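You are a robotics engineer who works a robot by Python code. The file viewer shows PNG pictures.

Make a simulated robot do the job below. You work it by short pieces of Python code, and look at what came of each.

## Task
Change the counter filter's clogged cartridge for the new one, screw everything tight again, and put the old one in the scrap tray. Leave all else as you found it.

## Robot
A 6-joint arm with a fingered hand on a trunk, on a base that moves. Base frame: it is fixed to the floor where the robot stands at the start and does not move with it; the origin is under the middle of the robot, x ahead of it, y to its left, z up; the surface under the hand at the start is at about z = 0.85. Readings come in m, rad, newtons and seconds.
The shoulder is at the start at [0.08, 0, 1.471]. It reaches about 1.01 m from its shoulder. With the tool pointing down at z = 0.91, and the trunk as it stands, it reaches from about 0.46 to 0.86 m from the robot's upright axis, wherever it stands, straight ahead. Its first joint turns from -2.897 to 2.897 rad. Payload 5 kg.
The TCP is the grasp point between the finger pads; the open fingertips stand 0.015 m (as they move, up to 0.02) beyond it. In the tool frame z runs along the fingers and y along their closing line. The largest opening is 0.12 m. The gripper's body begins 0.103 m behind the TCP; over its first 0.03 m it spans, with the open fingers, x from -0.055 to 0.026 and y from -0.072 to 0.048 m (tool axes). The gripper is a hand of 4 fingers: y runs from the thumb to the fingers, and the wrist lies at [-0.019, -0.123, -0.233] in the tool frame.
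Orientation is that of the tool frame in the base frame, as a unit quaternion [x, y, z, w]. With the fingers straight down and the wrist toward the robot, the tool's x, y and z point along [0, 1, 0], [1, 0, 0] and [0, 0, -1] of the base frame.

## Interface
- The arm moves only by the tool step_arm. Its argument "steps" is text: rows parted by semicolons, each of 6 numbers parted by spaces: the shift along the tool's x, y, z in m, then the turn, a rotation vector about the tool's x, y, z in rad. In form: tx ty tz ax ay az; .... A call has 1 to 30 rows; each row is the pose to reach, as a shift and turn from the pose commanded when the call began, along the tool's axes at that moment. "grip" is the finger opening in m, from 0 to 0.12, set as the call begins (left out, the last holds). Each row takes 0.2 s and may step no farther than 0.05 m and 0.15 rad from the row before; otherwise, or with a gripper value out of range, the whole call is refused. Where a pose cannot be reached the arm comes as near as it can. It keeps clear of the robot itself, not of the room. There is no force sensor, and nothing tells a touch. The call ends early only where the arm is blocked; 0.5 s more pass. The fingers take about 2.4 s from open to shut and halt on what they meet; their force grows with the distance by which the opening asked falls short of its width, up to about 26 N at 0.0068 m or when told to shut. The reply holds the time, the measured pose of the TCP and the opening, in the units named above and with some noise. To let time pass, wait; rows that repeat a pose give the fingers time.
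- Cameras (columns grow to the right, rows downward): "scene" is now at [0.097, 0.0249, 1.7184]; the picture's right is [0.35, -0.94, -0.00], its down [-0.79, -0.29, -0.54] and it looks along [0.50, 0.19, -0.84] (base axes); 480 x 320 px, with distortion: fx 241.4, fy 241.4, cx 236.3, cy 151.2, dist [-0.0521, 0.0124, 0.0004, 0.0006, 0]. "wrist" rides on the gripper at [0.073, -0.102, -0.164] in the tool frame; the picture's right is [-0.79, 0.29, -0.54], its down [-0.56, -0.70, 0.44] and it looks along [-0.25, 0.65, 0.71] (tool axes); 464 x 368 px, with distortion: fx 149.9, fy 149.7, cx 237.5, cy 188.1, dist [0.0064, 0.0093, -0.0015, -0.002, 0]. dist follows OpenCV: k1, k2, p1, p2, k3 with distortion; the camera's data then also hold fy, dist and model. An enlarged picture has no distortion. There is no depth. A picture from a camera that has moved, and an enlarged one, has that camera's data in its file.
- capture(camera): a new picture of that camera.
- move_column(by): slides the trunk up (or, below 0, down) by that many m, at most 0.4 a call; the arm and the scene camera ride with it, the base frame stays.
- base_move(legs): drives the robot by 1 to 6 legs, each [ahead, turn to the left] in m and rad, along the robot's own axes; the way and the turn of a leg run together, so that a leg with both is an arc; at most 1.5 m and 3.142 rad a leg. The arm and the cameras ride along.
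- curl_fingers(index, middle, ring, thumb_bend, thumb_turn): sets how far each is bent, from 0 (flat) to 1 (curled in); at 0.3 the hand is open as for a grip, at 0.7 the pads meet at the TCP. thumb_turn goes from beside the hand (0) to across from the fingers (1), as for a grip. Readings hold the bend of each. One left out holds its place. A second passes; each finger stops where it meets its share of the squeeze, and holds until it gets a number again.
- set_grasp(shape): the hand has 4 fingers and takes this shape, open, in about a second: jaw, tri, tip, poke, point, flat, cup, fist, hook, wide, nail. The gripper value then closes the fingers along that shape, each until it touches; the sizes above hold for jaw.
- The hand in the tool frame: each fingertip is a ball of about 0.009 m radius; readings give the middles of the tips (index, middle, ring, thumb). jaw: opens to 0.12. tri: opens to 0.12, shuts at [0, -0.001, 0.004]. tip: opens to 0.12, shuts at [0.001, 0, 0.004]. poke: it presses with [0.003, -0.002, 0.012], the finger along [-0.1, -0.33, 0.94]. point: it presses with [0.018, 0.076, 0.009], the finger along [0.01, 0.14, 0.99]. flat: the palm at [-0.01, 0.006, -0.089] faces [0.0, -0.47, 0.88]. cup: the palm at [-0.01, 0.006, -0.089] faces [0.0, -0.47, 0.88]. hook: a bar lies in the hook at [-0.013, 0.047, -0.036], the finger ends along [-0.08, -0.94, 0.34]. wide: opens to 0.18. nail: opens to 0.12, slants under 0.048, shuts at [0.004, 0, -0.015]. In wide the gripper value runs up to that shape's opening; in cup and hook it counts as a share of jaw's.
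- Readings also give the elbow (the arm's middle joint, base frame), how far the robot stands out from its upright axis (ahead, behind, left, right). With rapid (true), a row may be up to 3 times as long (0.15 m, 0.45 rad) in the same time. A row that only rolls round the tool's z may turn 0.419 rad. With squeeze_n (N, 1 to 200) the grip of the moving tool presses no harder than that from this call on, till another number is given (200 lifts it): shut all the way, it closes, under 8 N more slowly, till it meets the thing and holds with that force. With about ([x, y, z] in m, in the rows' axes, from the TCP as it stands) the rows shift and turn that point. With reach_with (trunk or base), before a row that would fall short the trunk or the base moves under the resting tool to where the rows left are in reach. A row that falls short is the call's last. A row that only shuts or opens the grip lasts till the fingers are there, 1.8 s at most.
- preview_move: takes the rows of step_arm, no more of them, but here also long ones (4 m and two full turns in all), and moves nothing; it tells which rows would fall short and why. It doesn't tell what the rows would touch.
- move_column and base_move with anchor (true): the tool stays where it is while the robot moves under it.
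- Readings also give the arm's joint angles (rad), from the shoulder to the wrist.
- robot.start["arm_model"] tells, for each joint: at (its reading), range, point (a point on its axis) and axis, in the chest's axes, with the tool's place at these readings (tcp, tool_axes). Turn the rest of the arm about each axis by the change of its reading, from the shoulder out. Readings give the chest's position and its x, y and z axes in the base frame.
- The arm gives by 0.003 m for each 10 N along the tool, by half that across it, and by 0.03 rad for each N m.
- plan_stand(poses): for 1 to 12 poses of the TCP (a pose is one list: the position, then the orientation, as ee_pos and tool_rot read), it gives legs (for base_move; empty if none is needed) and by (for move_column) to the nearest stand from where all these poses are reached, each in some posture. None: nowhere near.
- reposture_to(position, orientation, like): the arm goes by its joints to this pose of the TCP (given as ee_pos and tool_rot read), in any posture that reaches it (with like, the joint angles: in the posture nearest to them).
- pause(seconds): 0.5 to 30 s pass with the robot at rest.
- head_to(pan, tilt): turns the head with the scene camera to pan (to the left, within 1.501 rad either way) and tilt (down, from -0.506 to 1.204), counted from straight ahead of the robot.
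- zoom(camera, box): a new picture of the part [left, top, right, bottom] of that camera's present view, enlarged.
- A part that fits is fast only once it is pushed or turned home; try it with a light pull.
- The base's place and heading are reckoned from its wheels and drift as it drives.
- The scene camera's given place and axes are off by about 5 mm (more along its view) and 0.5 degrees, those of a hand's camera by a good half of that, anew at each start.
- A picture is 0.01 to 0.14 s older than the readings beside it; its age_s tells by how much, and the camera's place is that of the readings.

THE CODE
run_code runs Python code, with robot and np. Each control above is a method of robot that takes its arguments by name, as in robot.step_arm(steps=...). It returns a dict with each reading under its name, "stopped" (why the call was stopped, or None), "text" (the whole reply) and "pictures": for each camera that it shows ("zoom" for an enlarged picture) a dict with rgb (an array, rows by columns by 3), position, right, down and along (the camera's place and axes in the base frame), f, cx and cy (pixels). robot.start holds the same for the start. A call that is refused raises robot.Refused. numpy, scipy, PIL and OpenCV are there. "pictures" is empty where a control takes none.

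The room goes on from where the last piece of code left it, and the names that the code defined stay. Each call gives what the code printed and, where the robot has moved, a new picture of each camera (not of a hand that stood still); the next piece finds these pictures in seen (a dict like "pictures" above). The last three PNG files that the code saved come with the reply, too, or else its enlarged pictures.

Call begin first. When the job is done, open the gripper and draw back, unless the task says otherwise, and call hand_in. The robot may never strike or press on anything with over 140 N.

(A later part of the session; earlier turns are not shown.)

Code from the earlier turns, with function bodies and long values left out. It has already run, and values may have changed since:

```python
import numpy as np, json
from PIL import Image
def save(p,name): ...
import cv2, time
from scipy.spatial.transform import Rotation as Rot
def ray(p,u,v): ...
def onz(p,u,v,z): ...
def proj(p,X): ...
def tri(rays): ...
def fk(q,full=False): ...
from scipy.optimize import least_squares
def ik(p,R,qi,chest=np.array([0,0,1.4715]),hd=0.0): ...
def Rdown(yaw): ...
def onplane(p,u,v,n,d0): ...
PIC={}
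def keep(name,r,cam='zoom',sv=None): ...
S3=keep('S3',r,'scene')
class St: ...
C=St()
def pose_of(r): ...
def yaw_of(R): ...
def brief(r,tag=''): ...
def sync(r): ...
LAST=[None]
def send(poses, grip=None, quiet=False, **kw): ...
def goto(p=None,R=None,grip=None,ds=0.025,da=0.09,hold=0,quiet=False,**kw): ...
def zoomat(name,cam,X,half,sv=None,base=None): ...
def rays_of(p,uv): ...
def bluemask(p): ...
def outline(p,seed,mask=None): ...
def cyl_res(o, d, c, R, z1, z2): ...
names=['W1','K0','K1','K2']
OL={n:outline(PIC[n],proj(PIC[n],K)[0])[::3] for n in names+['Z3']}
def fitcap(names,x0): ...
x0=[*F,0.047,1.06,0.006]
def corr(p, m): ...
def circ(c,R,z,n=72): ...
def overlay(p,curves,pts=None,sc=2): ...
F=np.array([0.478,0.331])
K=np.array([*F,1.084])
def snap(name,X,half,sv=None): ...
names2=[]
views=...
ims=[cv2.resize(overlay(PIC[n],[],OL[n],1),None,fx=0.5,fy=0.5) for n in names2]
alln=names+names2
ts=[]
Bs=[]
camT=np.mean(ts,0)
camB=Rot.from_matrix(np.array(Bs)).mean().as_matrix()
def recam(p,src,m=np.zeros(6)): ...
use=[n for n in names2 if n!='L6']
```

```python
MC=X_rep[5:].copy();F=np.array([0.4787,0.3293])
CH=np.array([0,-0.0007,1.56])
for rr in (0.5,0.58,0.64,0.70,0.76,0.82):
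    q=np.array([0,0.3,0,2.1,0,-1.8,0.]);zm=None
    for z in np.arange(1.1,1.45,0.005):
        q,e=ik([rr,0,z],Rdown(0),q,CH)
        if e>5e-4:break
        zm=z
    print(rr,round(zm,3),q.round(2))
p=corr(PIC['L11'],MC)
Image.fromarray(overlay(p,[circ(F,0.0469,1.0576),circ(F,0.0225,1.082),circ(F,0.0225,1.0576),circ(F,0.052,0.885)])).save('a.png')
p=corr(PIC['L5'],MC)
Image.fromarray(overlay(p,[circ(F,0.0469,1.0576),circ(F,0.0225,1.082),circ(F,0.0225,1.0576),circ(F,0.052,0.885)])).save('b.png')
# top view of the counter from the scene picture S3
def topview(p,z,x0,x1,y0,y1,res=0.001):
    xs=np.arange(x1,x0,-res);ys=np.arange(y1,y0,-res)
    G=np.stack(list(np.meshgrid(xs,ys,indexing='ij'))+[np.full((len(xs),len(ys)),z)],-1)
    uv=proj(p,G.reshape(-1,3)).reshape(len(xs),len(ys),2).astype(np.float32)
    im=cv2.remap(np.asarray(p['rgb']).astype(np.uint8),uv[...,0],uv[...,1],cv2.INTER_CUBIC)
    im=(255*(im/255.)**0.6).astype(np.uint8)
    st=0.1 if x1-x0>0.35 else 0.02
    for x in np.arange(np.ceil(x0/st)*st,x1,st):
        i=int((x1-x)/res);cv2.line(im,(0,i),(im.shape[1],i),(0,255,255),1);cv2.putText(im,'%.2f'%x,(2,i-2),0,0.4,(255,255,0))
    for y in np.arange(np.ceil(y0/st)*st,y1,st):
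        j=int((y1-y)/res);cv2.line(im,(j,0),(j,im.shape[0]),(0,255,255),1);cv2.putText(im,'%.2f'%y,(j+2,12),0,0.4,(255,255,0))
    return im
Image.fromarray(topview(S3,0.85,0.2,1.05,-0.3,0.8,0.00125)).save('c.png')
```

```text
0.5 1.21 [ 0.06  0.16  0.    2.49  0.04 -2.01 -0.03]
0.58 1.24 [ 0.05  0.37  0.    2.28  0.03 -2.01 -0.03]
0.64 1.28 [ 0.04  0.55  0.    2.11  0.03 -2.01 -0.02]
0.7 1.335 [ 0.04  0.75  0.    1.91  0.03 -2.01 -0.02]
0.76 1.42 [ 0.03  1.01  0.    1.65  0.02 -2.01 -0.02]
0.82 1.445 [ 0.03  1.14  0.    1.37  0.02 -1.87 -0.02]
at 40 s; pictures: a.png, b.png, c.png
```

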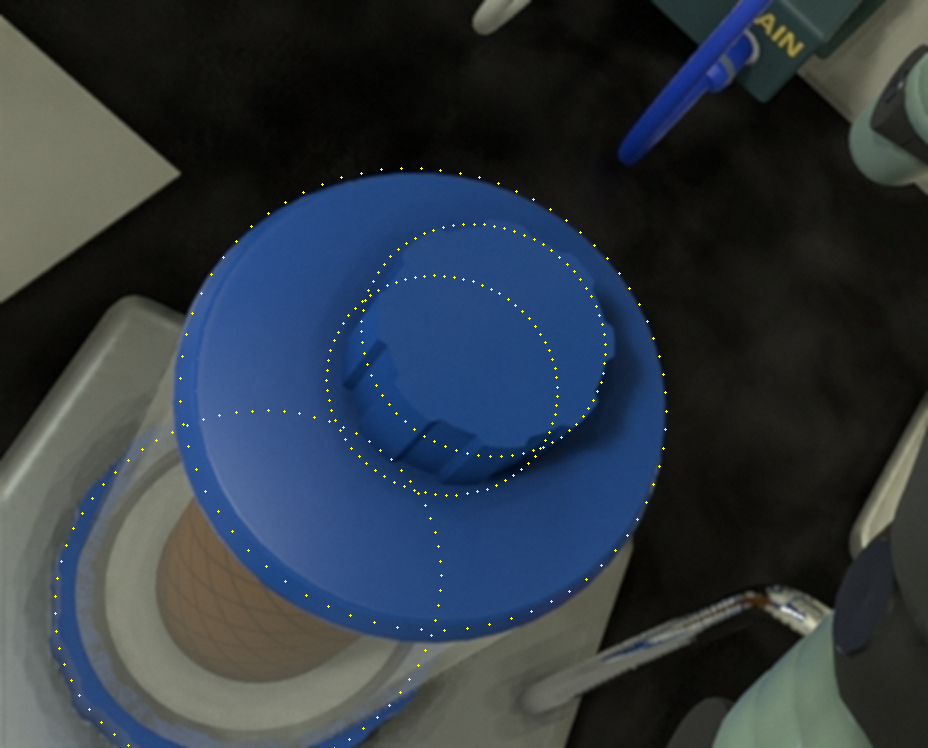

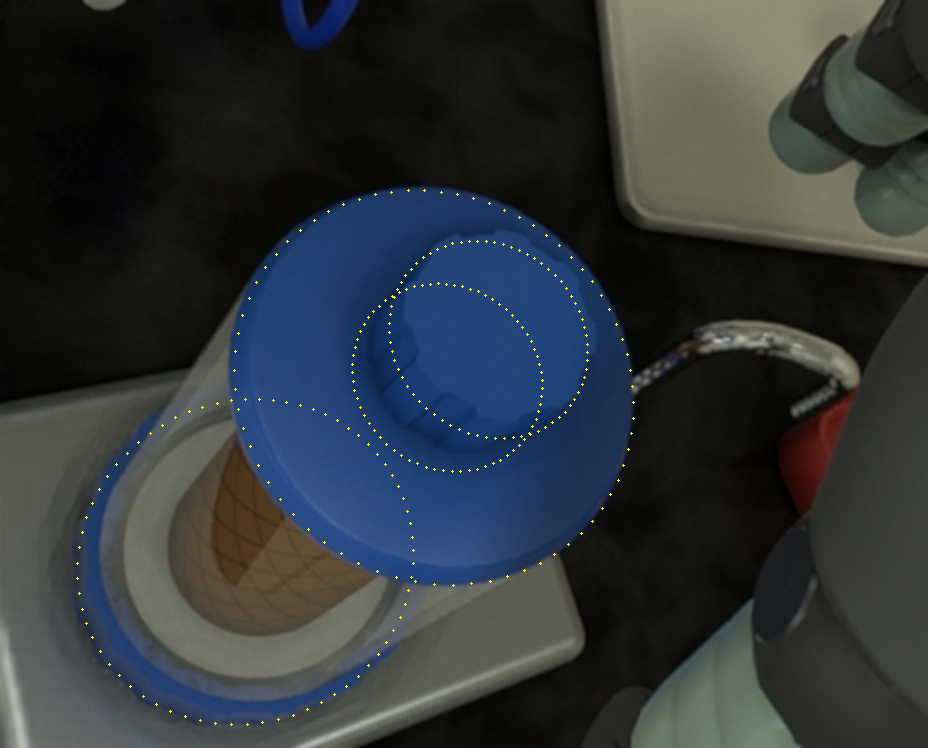

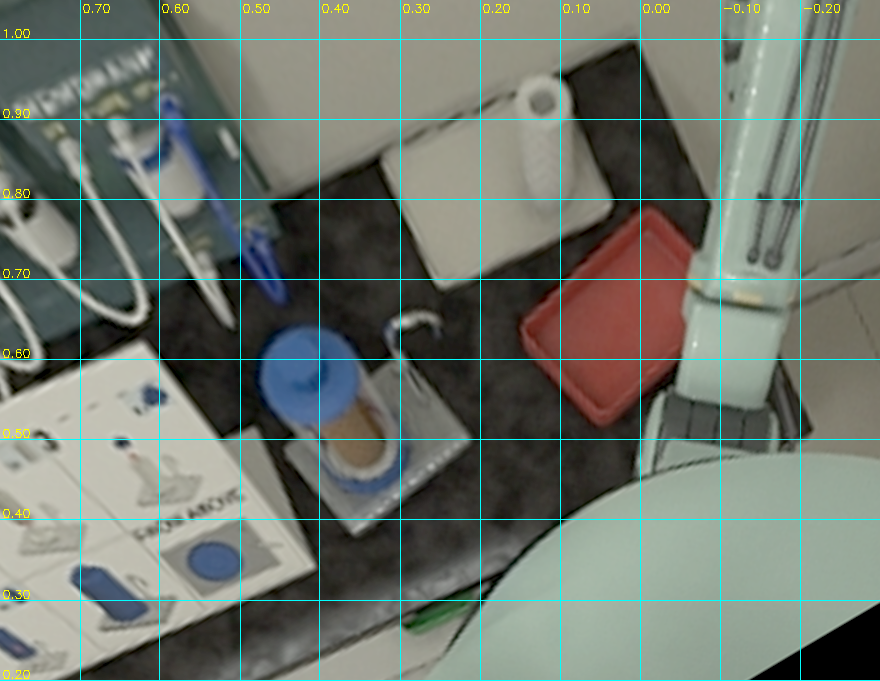

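```python
def rollrange(p,ch=CH,hd=0):
    out=[];b=np.arctan2(p[1]-ch[1],p[0]-ch[0])
    for sg in (-1,1):
        q=np.array([-(b-hd),0.3,0,2.0,0,-1.7,0.]);am=None
        for a in range(0,200,5):
            q,e=ik(p,Rdown(b+sg*np.radians(a)),q,ch,hd)
            if e>5e-4:break
            am=a
        out.append(None if am is None else sg*am)
    return out
for rr in (0.58,0.64,0.67,0.70,0.73):
    print(rr,[ (z,rollrange([rr,0,z])) for z in (1.03,1.085,1.2,1.28)])
for chz in (1.56,1.47,1.38,1.3):
    q=np.array([0,0.3,0,2.1,0,-1.8,0.]);out=[]
    for z in (0.9,0.96,1.05):
        rm=None
        for rr in np.arange(0.7,1.1,0.01):
            q2,e=ik([rr,0,z],Rdown(0),np.array([0,0.6,0,1.2,0,-1.5,0.]),np.array([0,0,chz]))
            if e<5e-4: rm=rr
        out.append(rm)
    print(chz,out)
print('floor corner',onz(S3,408,215,0),onz(S3,478,170,0),onz(S3,400,250,0),onz(S3,478,290,0))
r=robot.head_to(pan=-1.5,tilt=1.0);save(robot.capture(camera='scene')['pictures']['scene'],'a.png')
r=robot.head_to(pan=1.5,tilt=1.0);save(robot.capture(camera='scene')['pictures']['scene'],'b.png')
r=robot.head_to(pan=0.45,tilt=0.9)
```

```text
0.58 [(1.03, [-90, 95]), (1.085, [-75, 80]), (1.2, [-45, 45]), (1.28, [None, None])]
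0.64 [(1.03, [-100, 125]), (1.085, [-85, 95]), (1.2, [-55, 65]), (1.28, [-5, 15])]
0.67 [(1.03, [-115, 130]), (1.085, [-90, 110]), (1.2, [-65, 70]), (1.28, [-30, 45])]
0.7 [(1.03, [-125, 110]), (1.085, [-105, 120]), (1.2, [-70, 80]), (1.28, [-45, 60])]
0.73 [(1.03, [-110, 90]), (1.085, [-120, 105]), (1.2, [-80, 100]), (1.28, [-60, 70])]
1.56 [np.float64(0.8200000000000001), np.float64(0.8500000000000001), np.float64(0.9000000000000001)]
1.47 [np.float64(0.8700000000000001), np.float64(0.9000000000000001), np.float64(0.9300000000000002)]
1.38 [np.float64(0.9100000000000001), np.float64(0.9300000000000002), np.float64(0.9400000000000002)]
1.3 [np.float64(0.9300000000000002), np.float64(0.9400000000000002), np.float64(0.9500000000000002)]
floor corner [ 1.3792 -0.7701  0.    ] [ 2.1669 -1.2665  0.    ] [ 1.0665 -0.7647  0.    ] [ 1.068  -1.2812  0.    ]
at 47 s; pictures: scene, wrist, a.png, b.png
```

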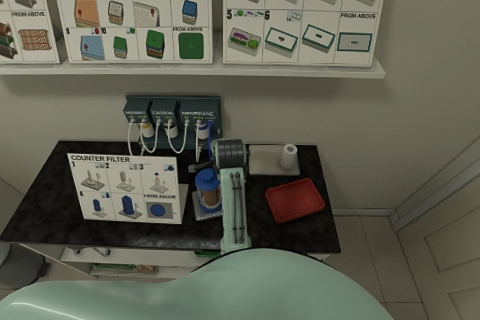

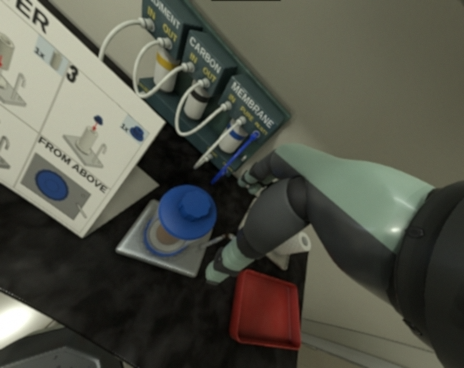

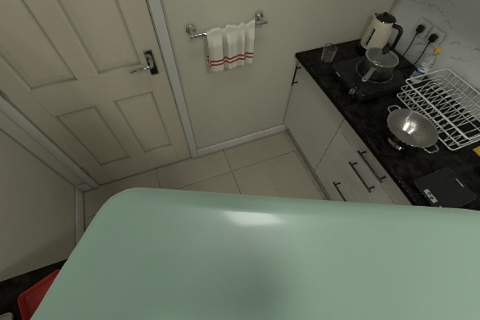

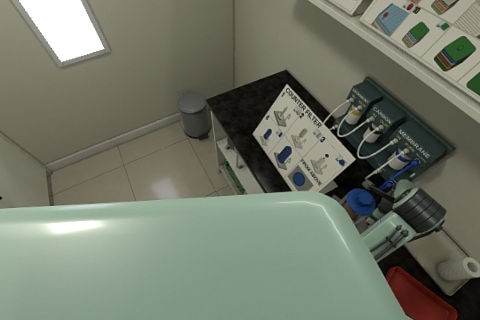

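```python
r=goto([0.498,0.281,1.2],Rdown(0.55))
r=goto([0.60,0.0,1.22],Rdown(0.0))
r=robot.base_move(legs=[[-0.25,0]]);print(r['stopped'],r['robot x, y, heading'])
r=robot.base_move(legs=[[0,-1.146],[0.225,0]]);print(r['stopped'],r['robot x, y, heading'])
r=robot.base_move(legs=[[0,1.571]]);print(r['text'])
r=robot.head_to(pan=0.1,tilt=0.85)
```

```text
t 47.5 pos [0.4985 0.2807 1.1997] dpos(mm) [ 0.5 -0.3 -0.3] yaw 31.7 drot(deg) [ 0.3 -0.   0.2] open 0.1198 stopped None
 t 50.5 pos [ 0.5992 -0.0027  1.2206] dpos(mm) [-0.8 -2.7  0.6] yaw 0.2 drot(deg) [ 0.1 -0.1  0.2] open 0.1198 stopped None
None [-0.2511, 0.0006, -0.002]
None [-0.1612, -0.2041, -1.152]
time_s: 63.1
ee_pos: [0.3853, 0.0446, 1.2193]
tool_rot: [0.54, 0.842, 0.001, 0.002]
opening: 0.1198
shape: jaw
bend: [0.3, 0.3, 0.3, 0.3, 0.97]
fingertips: [[0.0075, 0.0681, 0.0038], [-0.0142, 0.0685, 0.0055], [-0.036, 0.0687, 0.0002], [0.0002, -0.0706, 0.0017]]
joint angles: [0.054, 0.349, 0.0, 2.203, 0.037, -1.904, -0.037]
elbow: [0.0748, -0.1043, 1.1919]
trunk travel left (down, up): [-0.84, 0.0]
robot x, y, heading: [-0.1594, -0.2029, 0.433]
stands out: [0.692, 0.296, 0.338, 0.338]
chest position: [-0.1615, -0.2014, 1.5602]
chest axes: [[0.9099, 0.4149, -0.0001], [-0.4149, 0.9099, -0.0002], [-0.0001, 0.0002, 1.0]]
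head pan, tilt: [0.449, 0.902]
at 64 s; pictures: scene, wrist
```

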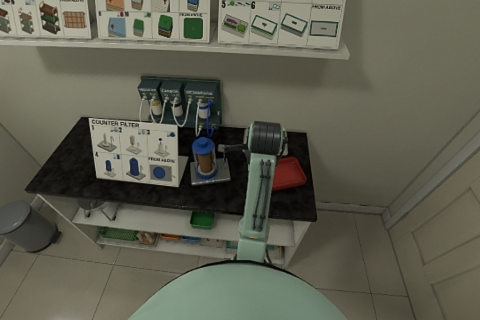

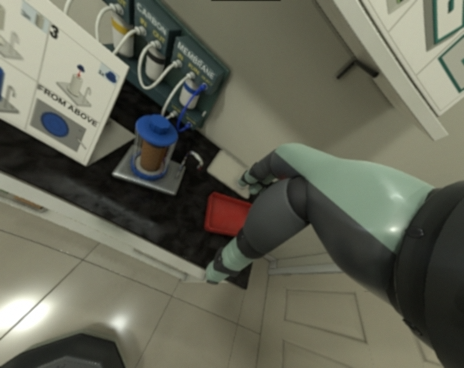

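```python
r=robot.zoom(camera='scene',box=[160,185,280,265]);save(r['pictures']['zoom'],'a.png')
r=robot.zoom(camera='scene',box=[65,180,185,260]);save(r['pictures']['zoom'],'b.png')
r=robot.zoom(camera='scene',box=[170,125,260,190]);keep('Zfar',r,sv='c.png')
r=robot.base_move(legs=[[0.165,0]]);print(r['text'])
```

```text
time_s: 66.0
ee_pos: [0.5327, 0.1124, 1.2209]
tool_rot: [0.539, 0.842, 0.002, 0.002]
opening: 0.1198
shape: jaw
bend: [0.3, 0.3, 0.3, 0.3, 0.97]
fingertips: [[0.0075, 0.0681, 0.0038], [-0.0142, 0.0685, 0.0055], [-0.036, 0.0687, 0.0002], [0.0002, -0.0706, 0.0017]]
joint angles: [0.056, 0.349, 0.0, 2.203, 0.037, -1.904, -0.035]
elbow: [0.2251, -0.039, 1.1913]
trunk travel left (down, up): [-0.84, 0.0]
robot x, y, heading: [-0.0137, -0.1311, 0.433]
stands out: [0.689, 0.296, 0.338, 0.338]
chest position: [-0.0151, -0.1352, 1.5608]
chest axes: [[0.9096, 0.4155, 0.0025], [-0.4155, 0.9096, 0.0], [-0.0023, -0.001, 1.0]]
head pan, tilt: [0.101, 0.85]
at 66 s; pictures: scene, wrist, a.png, b.png, c.png
```

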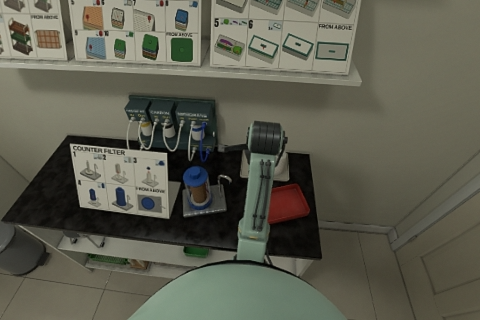

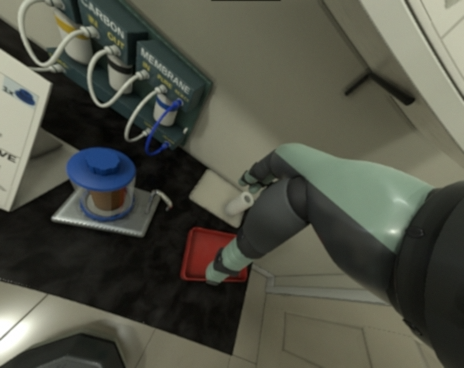

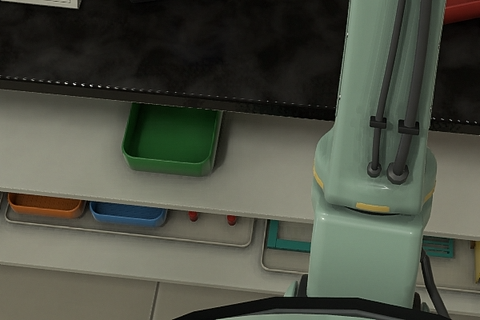

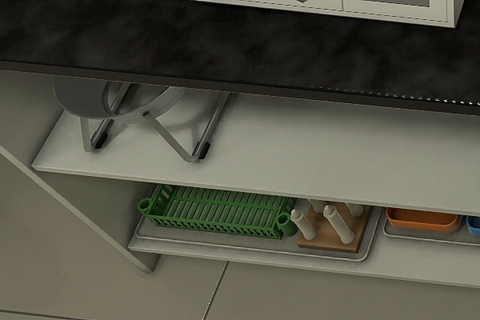

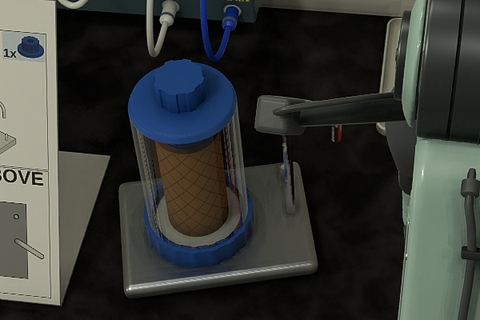

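```python
r=robot.set_grasp(shape='tri');print(r['text'])
r=robot.pause(seconds=1.0);sync(r);print(C.p,np.degrees(yaw_of(C.R)),r['chest axes'],r['chest position'])
C.R=Rdown(yaw_of(C.R))
CH=np.array(r['chest position']);HD=r['robot x, y, heading'][2]
B0=0.83  # roughly the bearing of the filter from the shoulder
r=goto([*F,1.2],Rdown(B0),hold=2)
def capfit(n,z1=1.0576,z2=1.0537,R=0.0469,c0=None):
    p=corr(PIC[n],MC);o,d=rays_of(p,OL[n]);c0=F if c0 is None else c0
    g=lambda y:cyl_res(o,d,y,R,z1,z2)
    s=least_squares(g,c0,loss='soft_l1',f_scale=0.001);s=least_squares(g,s.x,loss='cauchy',f_scale=0.0005);return s.x,np.median(abs(s.fun))
snap('M0',[*F,1.06],55,'a.png');OL['M0']=outline(PIC['M0'],proj(PIC['M0'],[*F,1.07])[0])[::3]
print(capfit('M0'))
```

```text
time_s: 67.0
ee_pos: [0.5338, 0.1133, 1.219]
tool_rot: [0.539, 0.842, 0.0, 0.002]
opening: 0.1185
shape: tri
bend: [0.31, 0.3, 0.92, 0.3, 0.97]
fingertips: [[0.0111, 0.0678, 0.0038], [-0.0111, 0.0689, 0.0053], [-0.0335, -0.0086, -0.0584], [0.0002, -0.0706, 0.0017]]
joint angles: [0.054, 0.349, 0.0, 2.203, 0.037, -1.904, -0.035]
elbow: [0.2251, -0.039, 1.1913]
trunk travel left (down, up): [-0.84, 0.0]
robot x, y, heading: [-0.0137, -0.1311, 0.431]
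stands out: [0.692, 0.296, 0.338, 0.338]
chest position: [-0.0112, -0.1336, 1.5603]
chest axes: [[0.9096, 0.4155, -0.0006], [-0.4155, 0.9096, 0.0], [0.0005, 0.0002, 1.0]]
head pan, tilt: [0.101, 0.85]
[0.5335 0.1132 1.2193] 24.750180989269122 [[0.9096, 0.4155, -0.0002], [-0.4155, 0.9096, 0.0], [0.0002, 0.0001, 1.0]] [-0.0117, -0.1338, 1.5603]
 t 70.4 pos [0.4788 0.3295 1.1998] dpos(mm) [ 0.1  0.2 -0.2] yaw 47.5 drot(deg) [-0.1 -0.3 -0. ] open 0.1185 stopped None
(array([0.476 , 0.3302]), np.float64(0.00018153793554367276))
at 70 s; pictures: scene, wrist, a.png
```

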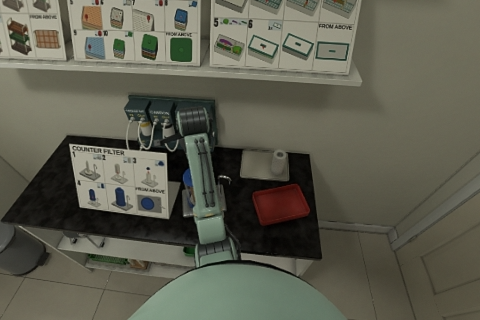

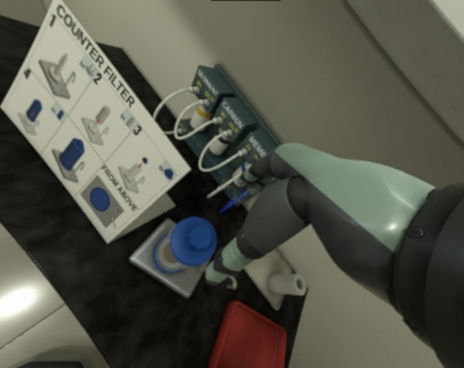

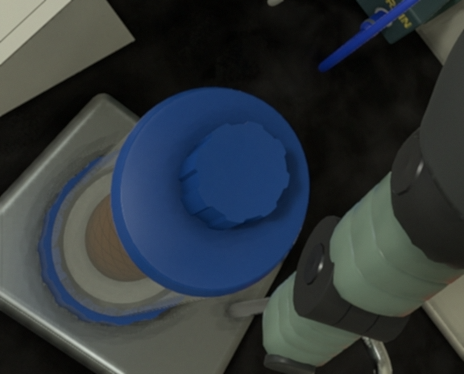

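```python
Wf=seen['wrist'];Sf=seen['scene']
print('card corner',tri([ray(corr(Wf,MC),190,168),ray(Sf,167,152.5)]))
F=np.array([0.476,0.330])
res=[]
for i,a in enumerate([-45,-85,-20,20,55,95]):
    r=goto([*F,1.135],Rdown(B0+np.radians(a)),hold=2,da=0.13)
    n='M%d'%(i+1);snap(n,[*F,1.06],55);OL[n]=outline(PIC[n],proj(PIC[n],[*F,1.07])[0])[::3]
    c,e=capfit(n);print(a,c,e,r['elbow']);res.append(c)
    PIC['full'+n]=r['pictures']['wrist']
print(np.mean(res,0),np.std(res,0))
ims=[cv2.resize(overlay(PIC['M%d'%i],[],OL['M%d'%i],1),None,fx=0.66,fy=0.66) for i in range(1,7)]
Image.fromarray(np.vstack([np.hstack(ims[i:i+3]) for i in (0,3)])).save('a.png')
```

```text
card corner (array([0.4738, 0.4571, 1.1209]), [np.float64(0.0010380279895785913), np.float64(0.0010380279895784471)])
 t 72.4 pos [0.4764 0.3295 1.1361] dpos(mm) [ 0.4 -0.5  1.1] yaw 2.6 drot(deg) [-0.1 -0.1  0. ] open 0.1185 stopped None
-45 [0.4751 0.3303] 0.00023052020637035278 [0.1786, 0.0622, 1.2001]
Traceback (most recent call last):
  File "code19", line 10, in <module>
    PIC['full'+n]=r['pictures']['wrist']
                  ~~~~~~~~~~~~~^^^^^^^^^
KeyError: 'wrist'
at 72 s; pictures: scene, wrist, 107_zoom.png
```

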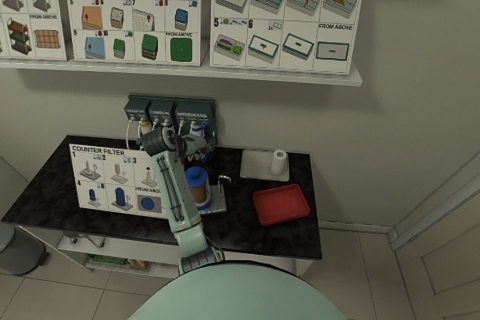

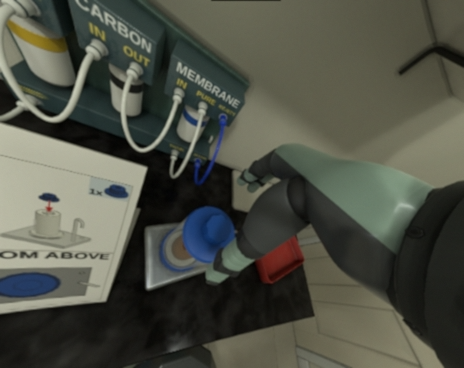

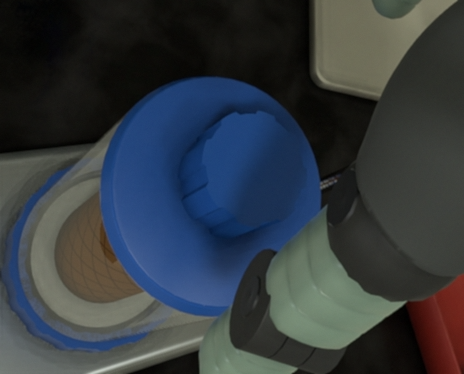

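```python
for i,a in enumerate([-70,-20,20,55,95]):
    r=goto([*F,1.135],Rdown(B0+np.radians(a)),hold=2,da=0.13)
    n='M%d'%(i+2);snap(n,[*F,1.06],55);OL[n]=outline(PIC[n],proj(PIC[n],[*F,1.07])[0])[::3]
    c,e=capfit(n);print(a,c,e,r['elbow']);res.append(c)
print(np.mean(res,0),np.std(res,0))
ims=[cv2.resize(overlay(PIC['M%d'%i],[],OL['M%d'%i],1),None,fx=0.66,fy=0.66) for i in range(1,7)]
Image.fromarray(np.vstack([np.hstack(ims[i:i+3]) for i in (0,3)])).save('a.png')
```

```text
t 73.9 pos [0.4767 0.3297 1.136 ] dpos(mm) [ 0.7 -0.3  1. ] yaw -22.4 drot(deg) [ 0.  -0.3  0. ] open 0.1185 stopped None
-70 [0.4751 0.331 ] 0.0001954931255903486 [0.1848, 0.0956, 1.2235]
 t 75.8 pos [0.4765 0.3308 1.1353] dpos(mm) [0.5 0.8 0.3] yaw 27.6 drot(deg) [ 0.1 -0.3  0.1] open 0.1185 stopped None
-20 [0.4739 0.3306] 0.00021780666441383045 [0.1798, 0.0321, 1.1936]
 t 77.5 pos [0.4775 0.3293 1.1357] dpos(mm) [ 1.5 -0.7  0.7] yaw 67.5 drot(deg) [ 0.3 -0.3 -0. ] open 0.1185 stopped None
20 [0.4741 0.3311] 0.0001959273364485481 [0.2147, 0.0193, 1.2002]
 t 79.1 pos [0.4774 0.3296 1.1359] dpos(mm) [ 1.4 -0.4  0.9] yaw 102.7 drot(deg) [ 0.  -0.2  0.2] open 0.1185 stopped None
55 [0.4743 0.3303] 0.00026012141354158497 [0.2627, 0.0364, 1.234]
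 t 81.1 pos [0.4764 0.3328 1.135 ] dpos(mm) [0.4 2.8 0. ] yaw 142.2 drot(deg) [ 0.4  0.  -0.3] open 0.1185 stopped None
95 [0.4746 0.3313] 0.00043098738455725136 [0.3126, 0.0773, 1.2946]
[0.4745 0.3308] [0.0005 0.0004]
at 81 s; pictures: scene, wrist, a.png
```

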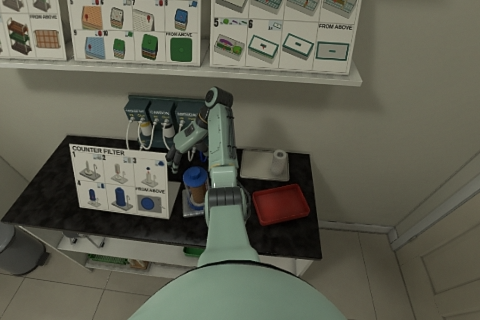

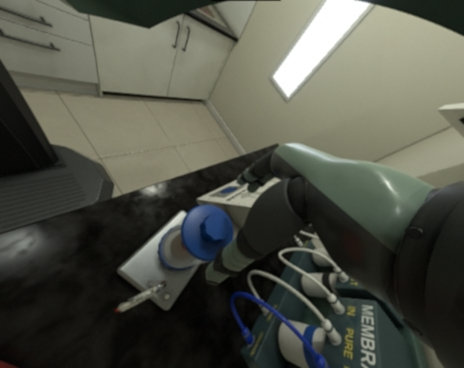

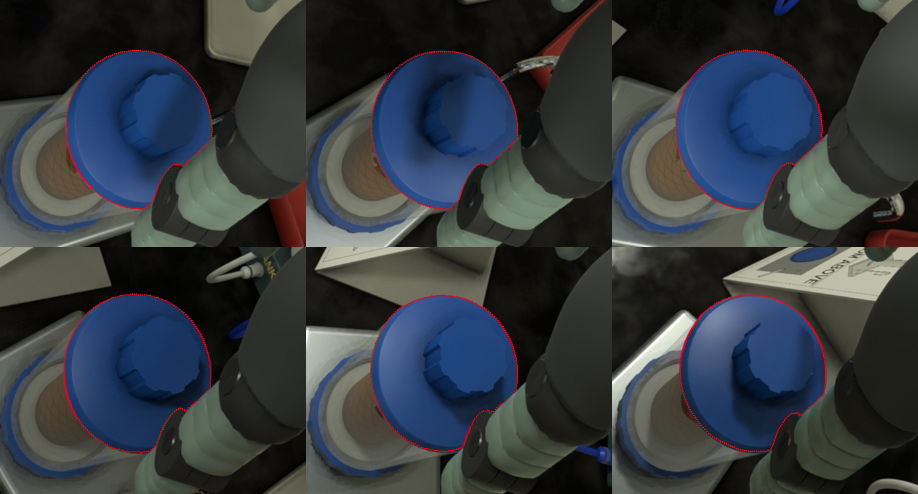

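```python
F=np.array([0.4745,0.3308])
C.p=C.p+np.array([0.0008,0,0.0006])
r=goto([*F,1.135],Rdown(np.radians(0)),hold=1,da=0.13)
for g in (0.07,0.05,0.044,0.03,0.02,0.07):
    r=goto(grip=g,hold=2,quiet=True);print(g,r['opening'],r['fingertips'],r['bend'])
snap('ref0',[*F,1.07],40,'b.png')
zoomat('Sref','scene',[*F,0.96],45,'a.png')
```

```text
t 85.6 pos [0.475  0.3307 1.134 ] dpos(mm) [ 0.5 -0.1 -1. ] yaw -0.0 drot(deg) [ 0.3 -0.5  0. ] open 0.1185 stopped None
0.07 0.0696 [[0.0116, 0.0447, 0.0052], [-0.0106, 0.0446, 0.0049], [-0.0329, -0.0091, -0.0648], [0.0001, -0.0448, 0.0035]] [0.47, 0.47, 0.95, 0.47, 1.0]
0.05 0.0483 [[0.0113, 0.0329, 0.0051], [-0.0108, 0.034, 0.0042], [-0.0329, -0.0091, -0.0648], [-0.0001, -0.0346, 0.0039]] [0.54, 0.53, 0.95, 0.54, 1.0]
0.044 0.042 [[0.0108, 0.0298, 0.0049], [-0.0107, 0.031, 0.0049], [-0.0325, -0.0084, -0.0664], [0.0002, -0.0319, 0.004]] [0.55, 0.55, 0.95, 0.56, 1.0]
0.03 0.0302 [[0.0117, 0.0247, 0.0053], [-0.01, 0.0237, 0.0051], [-0.0325, -0.0084, -0.0664], [-0.0003, -0.0246, 0.0029]] [0.6, 0.6, 0.95, 0.6, 1.0]
0.02 0.0171 [[0.0113, 0.018, 0.005], [-0.0112, 0.019, 0.0051], [-0.0326, -0.0083, -0.0647], [0.0, -0.0207, 0.0043]] [0.63, 0.63, 0.95, 0.64, 1.0]
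0.07 0.0697 [[0.0107, 0.0441, 0.0056], [-0.0105, 0.0441, 0.0049], [-0.0326, -0.0083, -0.0647], [-0.0001, -0.0446, 0.0039]] [0.47, 0.47, 0.95, 0.47, 1.0]
at 94 s; pictures: scene, wrist, b.png, a.png
```

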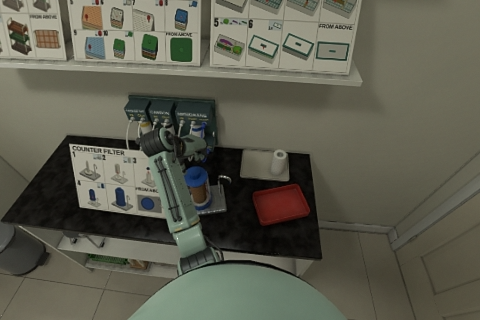

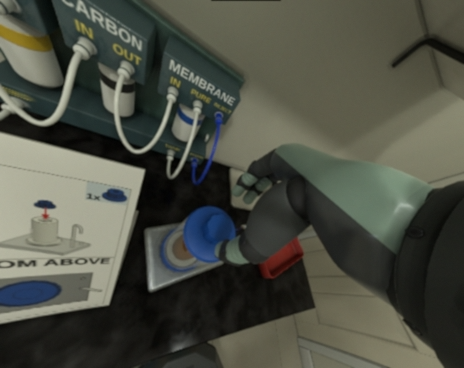

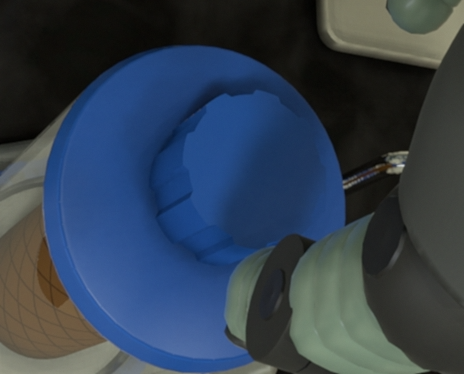

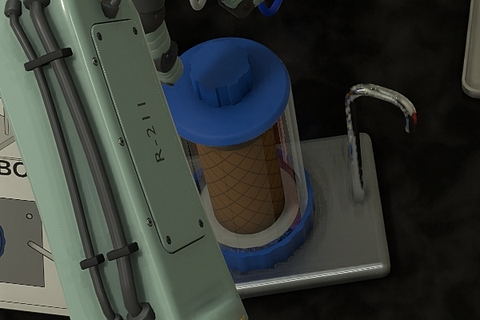

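```python
def D(a): return Rdown(np.radians(a))
def at(c,z,a,oy=0.001,ox=0.0):
    R=D(a);return np.array([c[0],c[1],z])-oy*R[:,1]-ox*R[:,0],R
def fing(r): print('   open',r['opening'],'tips',[r['fingertips'][i] for i in (0,1,3)],'bend',r['bend'])
r=goto(*at(F,1.135,-20),grip=0.075)
r=goto(*at(F,1.10,-20),ds=0.015,hold=1)
snap('pre0',[*F,1.07],50,'a.png')
r=goto(*at(F,1.079,-20),ds=0.007,hold=1);fing(r)
r=goto(grip=0.0,hold=3);fing(r)
snap('g0',[*F,1.07],50,'b.png')
zoomat('Sg0','scene',[*F,1.0],45,'c.png')
```

```text
t 95.4 pos [0.475  0.3321 1.1333] dpos(mm) [ 1.4  1.  -1.7] yaw -19.8 drot(deg) [ 0.1 -0.3  0.2] open 0.0762 stopped None
 t 96.6 pos [0.4743 0.3324 1.0996] dpos(mm) [ 0.7  1.3 -0.4] yaw -20.1 drot(deg) [ 0.  -0.3 -0.1] open 0.0762 stopped None
 t 97.7 pos [0.4748 0.3302 1.0779] dpos(mm) [ 1.2 -0.9 -1.1] yaw -20.1 drot(deg) [-0.1 -0.2 -0.1] open 0.0762 stopped None
   open 0.0762 tips [[0.0112, 0.0457, 0.0046], [-0.0109, 0.0455, 0.0042], [0.0002, -0.0483, 0.0041]] bend [0.45, 0.45, 0.95, 0.45, 1.0]
 t 100.7 pos [0.4738 0.331  1.0776] dpos(mm) [ 0.2 -0.1 -1.4] yaw -20.2 drot(deg) [ 0.  -0.3 -0.2] open 0.0366 stopped None
   open 0.0366 tips [[0.0114, 0.0266, 0.0058], [-0.0116, 0.0285, 0.0038], [-0.0001, -0.027, 0.0027]] bend [0.58, 0.58, 1.0, 0.58, 1.0]
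at 101 s; pictures: scene, wrist, a.png, b.png, c.png
```

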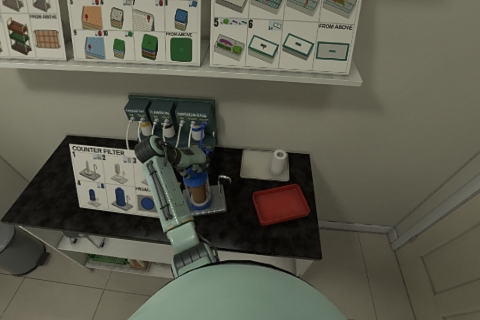

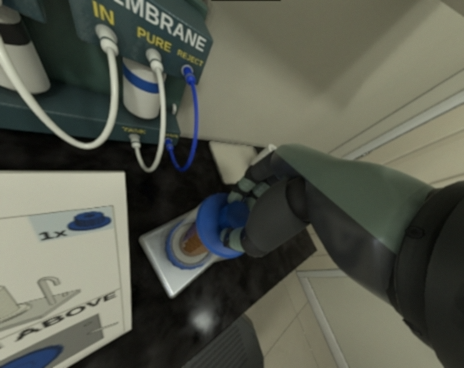

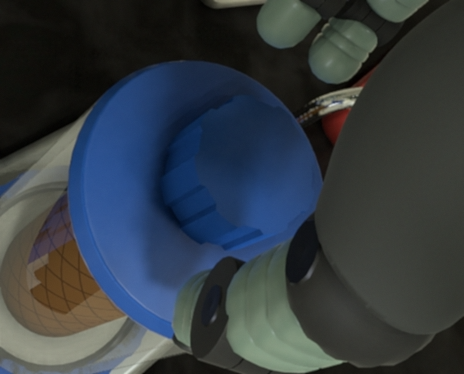

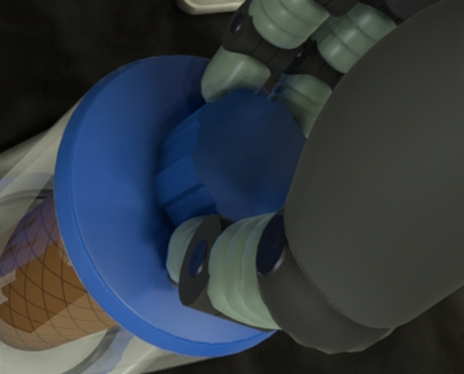

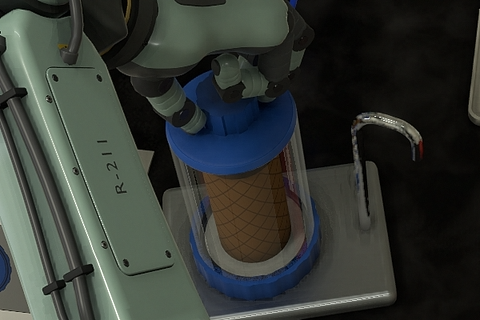

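```python
def turn(c,z0,z1,a0,a1,step=6,oy=0.001,ox=0.0,hold=1,**kw):
    n=int(np.ceil(abs(a1-a0)/step))
    P=[at(c,z0+(z1-z0)*k/n,a0+(a1-a0)*k/n,oy,ox) for k in range(1,n+1)];P+= [P[-1]]*hold
    for i in range(0,len(P),30):
        r=send(P[i:i+30],**kw)
        if r['stopped']:break
    return r
BOX=[165.,180.,265.,260.]
def wz(name,sv=None,box=None):
    r=robot.zoom(camera='wrist',box=box or BOX);p=keep(name,r,sv=sv);p['ee'],p['R']=pose_of(LAST[0]);p['Cp']=C.p.copy();p['CR']=C.R.copy();return p
wz('t0','a.png')
r=turn(F,1.079,1.079,-20,5,step=3);fing(r)
wz('t1','b.png')
zoomat('St1','scene',[*F,1.0],45,'c.png')
```

```text
t 103.1 pos [0.4724 0.3327 1.0782] dpos(mm) [-1.1  2.  -0.8] yaw 5.1 drot(deg) [-0.1 -0.3  0.1] open 0.0329 stopped None
   open 0.0329 tips [[0.0123, 0.0249, 0.0054], [-0.0116, 0.0296, 0.0049], [-0.0039, -0.0278, 0.0029]] bend [0.59, 0.57, 1.0, 0.58, 1.0]
at 103 s; pictures: scene, wrist, a.png, b.png, c.png
```

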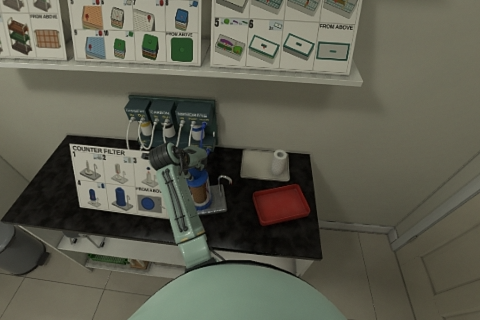

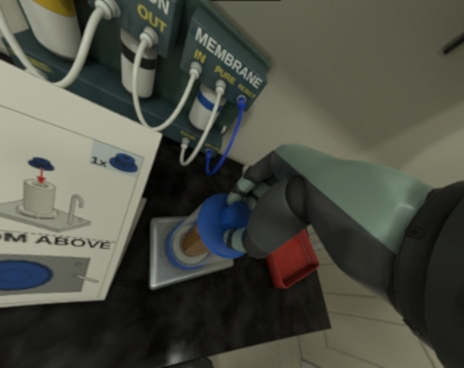

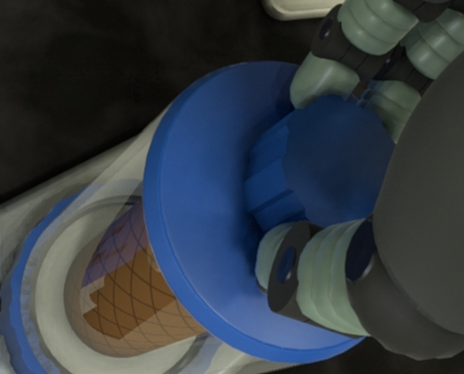

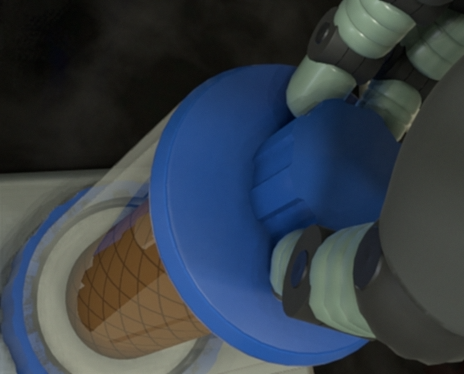

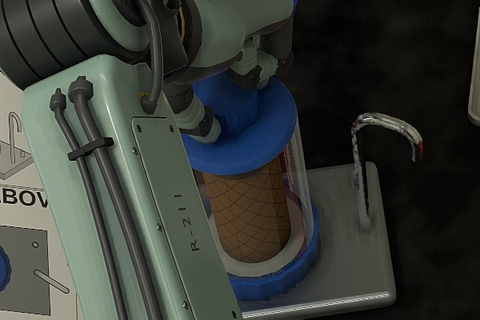

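```python
def enh(im,g=1.0):
    a=np.asarray(im).astype(np.float32)[...,2]
    a=cv2.GaussianBlur(a,(0,0),0.8)
    b=a/(cv2.GaussianBlur(a,(0,0),12)+5)
    return np.clip(128+(b-0.95)*500*g,0,255).astype(np.uint8)
def rect(p,c,z,half=0.035,res=0.0002):
    xs=np.arange(half,-half,-res)
    G=np.stack([c[0]+xs[:,None]+0*xs[None],c[1]+xs[None]+0*xs[:,None],np.full((len(xs),len(xs)),z)],-1)
    uv=proj(p,G.reshape(-1,3)).reshape(len(xs),len(xs),2).astype(np.float32)
    return cv2.remap(np.asarray(p['rgb']).astype(np.uint8),uv[...,0],uv[...,1],cv2.INTER_CUBIC)
A=[rect(corr(PIC[n],MC),F,1.084) for n in ('ref0','t0','t1')]
Image.fromarray(np.vstack([np.hstack(A),np.hstack([np.dstack([enh(a)]*3) for a in A])])).save('a.png')
A=[cv2.resize(PIC[n]['rgb'][190:310,180:340],None,fx=3,fy=3,interpolation=cv2.INTER_CUBIC) for n in ('Sg0','St1')]
Image.fromarray(np.vstack([np.hstack(A),np.hstack([np.dstack([enh(a,0.5)]*3) for a in A])])).save('b.png')
```

```text
at 103 s; pictures: a.png, b.png
```

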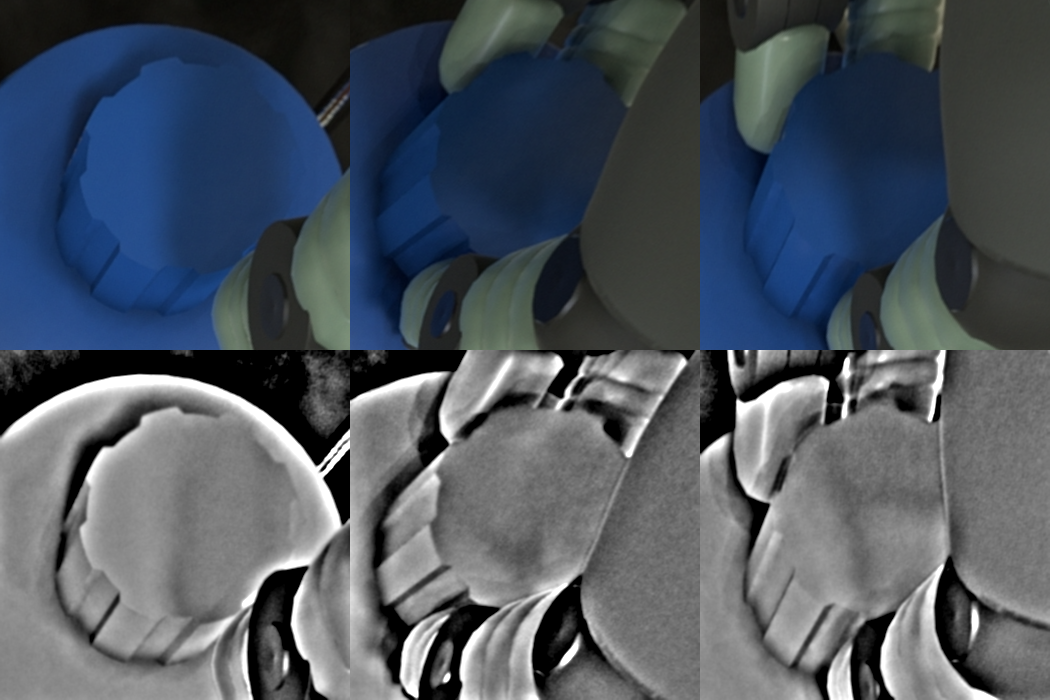

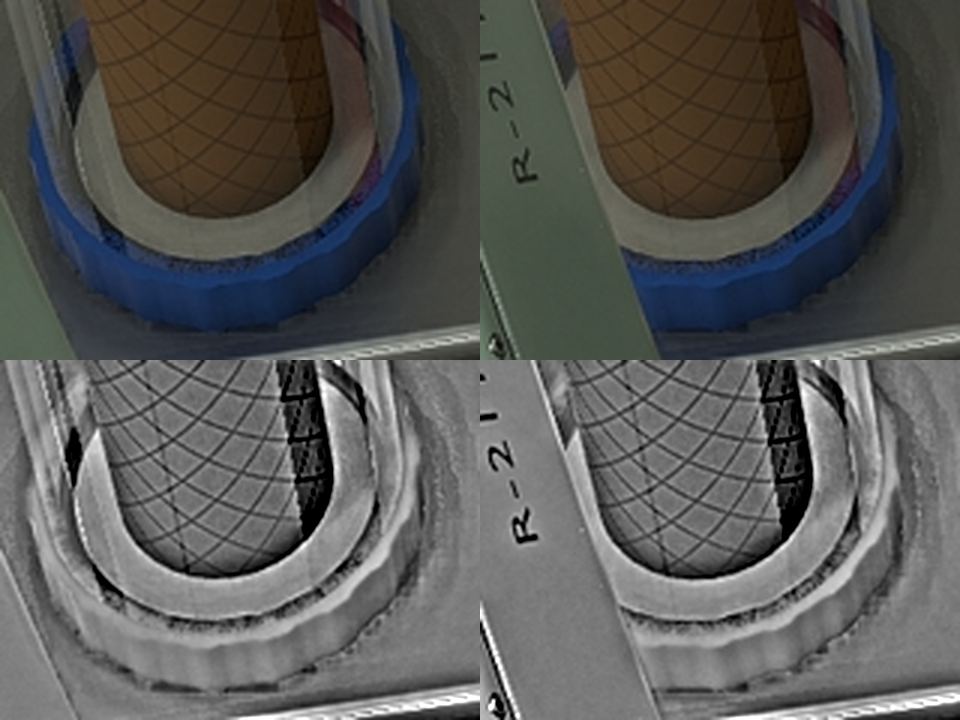

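```python
r=turn(F,1.079,1.079,5,13,step=3);fing(r);wz('t2');zoomat('St2','scene',[*F,1.0],45)
r=turn(F,1.079,1.079,13,21,step=3);fing(r);wz('t3');zoomat('St3','scene',[*F,1.0],45)
A=[PIC[n]['rgb'][60:300,200:440] for n in ('t0','t1','t2','t3')]
Image.fromarray(np.vstack([np.hstack(A),np.hstack([np.dstack([enh(a)]*3) for a in A])])).save('a.png')
A=[rect(corr(PIC[n],MC),F,1.084,res=0.00025) for n in ('t0','t1','t2','t3')]
Image.fromarray(np.vstack([np.hstack(A),np.hstack([np.dstack([enh(a)]*3) for a in A])])).save('b.png')
A=[rect(corr(PIC[n],MC),F,0.885,half=0.065,res=0.0005) for n in ('t0','t1','t2','t3')]
Image.fromarray(np.vstack([np.hstack(A),np.hstack([np.dstack([enh(a,0.5)]*3) for a in A])])).save('c.png')
```

```text
t 104.1 pos [0.473  0.3314 1.079 ] dpos(mm) [-0.5  0.8  0. ] yaw 13.0 drot(deg) [ 0.  -0.3 -0. ] open 0.0327 stopped None
   open 0.0327 tips [[0.0123, 0.0249, 0.0054], [-0.0114, 0.0283, 0.0036], [-0.0014, -0.0266, 0.0027]] bend [0.59, 0.58, 1.0, 0.58, 1.0]
 t 105.3 pos [0.4746 0.33   1.0789] dpos(mm) [ 1.  -0.4 -0.1] yaw 21.0 drot(deg) [ 0.1 -0.3  0. ] open 0.0338 stopped None
   open 0.0338 tips [[0.0123, 0.0249, 0.0054], [-0.0114, 0.0283, 0.0036], [-0.0006, -0.0267, 0.0031]] bend [0.59, 0.58, 1.0, 0.58, 1.0]
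at 105 s; pictures: scene, wrist, a.png, b.png, c.png
```

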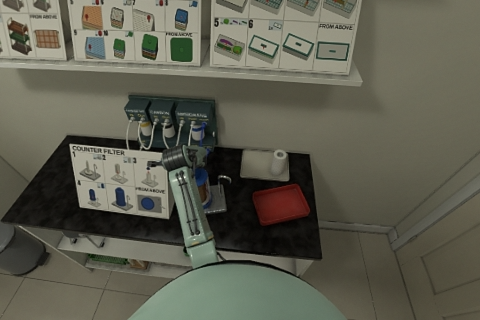

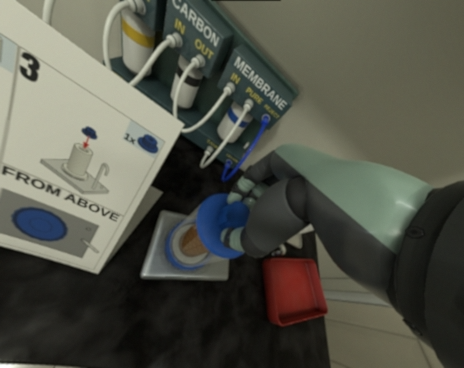

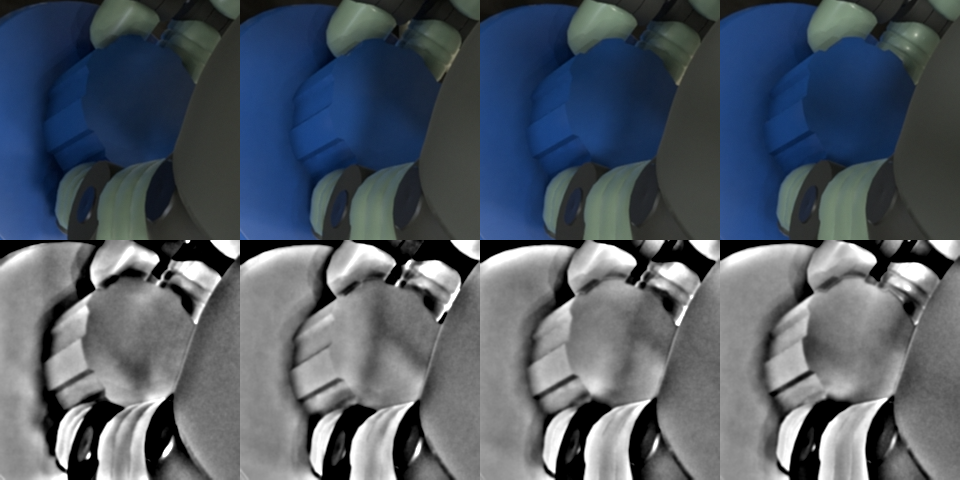

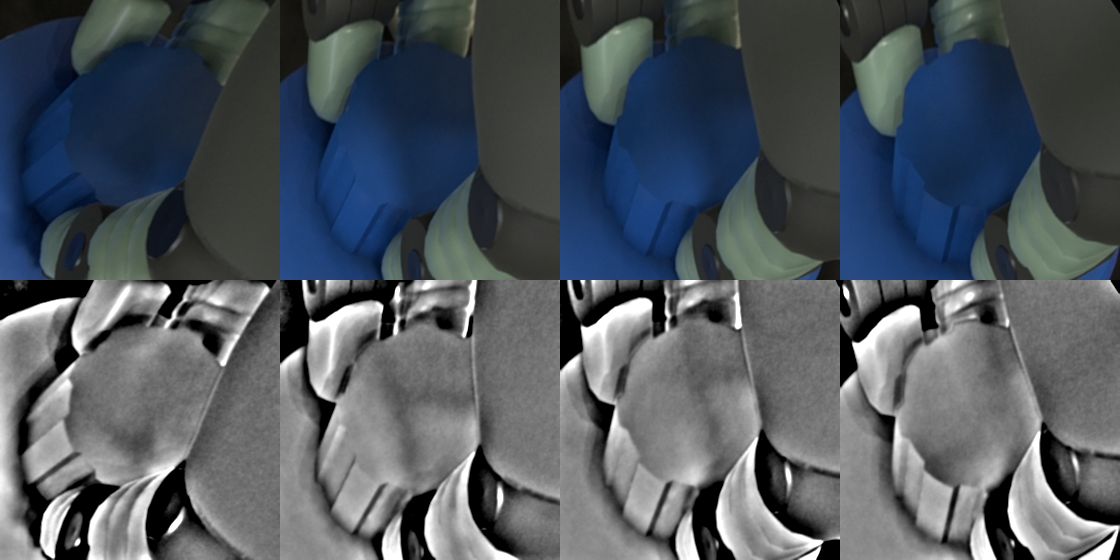

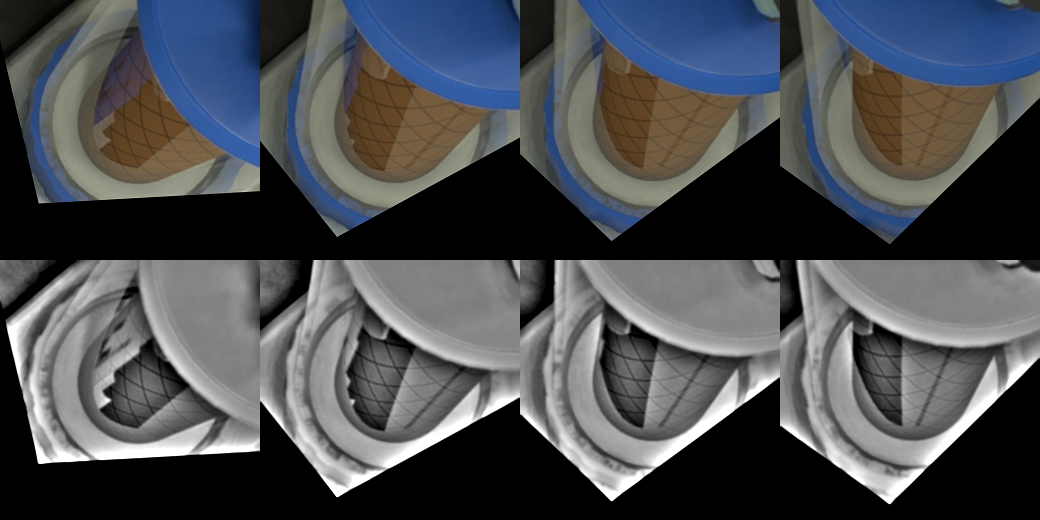

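```python
r=turn(F,1.079,1.080,21,135,step=5);fing(r);wz('t4','a.png')
TOT=152
r=goto(grip=0.075,hold=1);fing(r)
r=turn(F,1.080,1.10,135,135-0.01,step=5)
r=turn(F,1.10,1.135,135,0,step=8,oy=0)
snap('ref1',[*F,1.07],40,'b.png');zoomat('Sref1','scene',[*F,0.96],45,'c.png')
def zfit(n,R=0.0469,th=0.0039):
    p=corr(PIC[n],MC) if PIC[n].get('cam','wrist')=='wrist' else PIC[n]
    ol=outline(PIC[n],proj(p,[*F,1.075])[0]);o,d=rays_of(p,ol)
    g=lambda y:cyl_res(o,d,F,R,y[0],y[0]-th)
    s=least_squares(g,[1.058],loss='soft_l1',f_scale=0.001);s=least_squares(g,s.x,loss='cauchy',f_scale=0.0005);return s.x[0],np.median(abs(s.fun))
for n in ('ref0','ref1','Sref','Sref1','t0','t4'): print(n,zfit(n))
```

```text
t 110.3 pos [0.4748 0.326  1.0802] dpos(mm) [-0.4 -4.1  0.2] yaw 134.8 drot(deg) [-0.3  0.1 -0.2] open 0.0338 stopped None
   open 0.0338 tips [[0.0106, 0.0253, 0.0044], [-0.0123, 0.0267, 0.0042], [-0.0001, -0.0278, 0.0028]] bend [0.59, 0.58, 1.0, 0.58, 1.0]
 t 112.3 pos [0.4753 0.3303 1.0794] dpos(mm) [ 0.1  0.2 -0.6] yaw 134.9 drot(deg) [-0.3  0.  -0.1] open 0.0732 stopped None
   open 0.0732 tips [[0.0111, 0.0462, 0.0044], [-0.0119, 0.0472, 0.0049], [0.0002, -0.0479, 0.0033]] bend [0.45, 0.45, 0.95, 0.46, 0.99]
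 t 112.9 pos [0.4749 0.3302 1.0996] dpos(mm) [-0.3  0.1 -0.4] yaw 134.9 drot(deg) [-0.3  0.  -0.1] open 0.0732 stopped None
 t 117.0 pos [0.4751 0.3307 1.1343] dpos(mm) [ 0.6 -0.1 -0.7] yaw 0.3 drot(deg) [ 0.2 -0.3  0.3] open 0.0732 stopped None
ref0 (np.float64(1.0589106869265499), np.float64(0.0009895520303216804))
ref1 (np.float64(1.05956968850834), np.float64(0.00043626485464338255))
Sref (np.float64(1.0558710054087683), np.float64(0.0010907043853534797))
Sref1 (np.float64(1.0571817373252677), np.float64(0.001058491685545334))
t0 (np.float64(1.0583763068784593), np.float64(0.0009701212098321942))
t4 (np.float64(1.0599386443774812), np.float64(0.0014132828269788344))
at 117 s; pictures: scene, wrist, a.png, b.png, c.png
```

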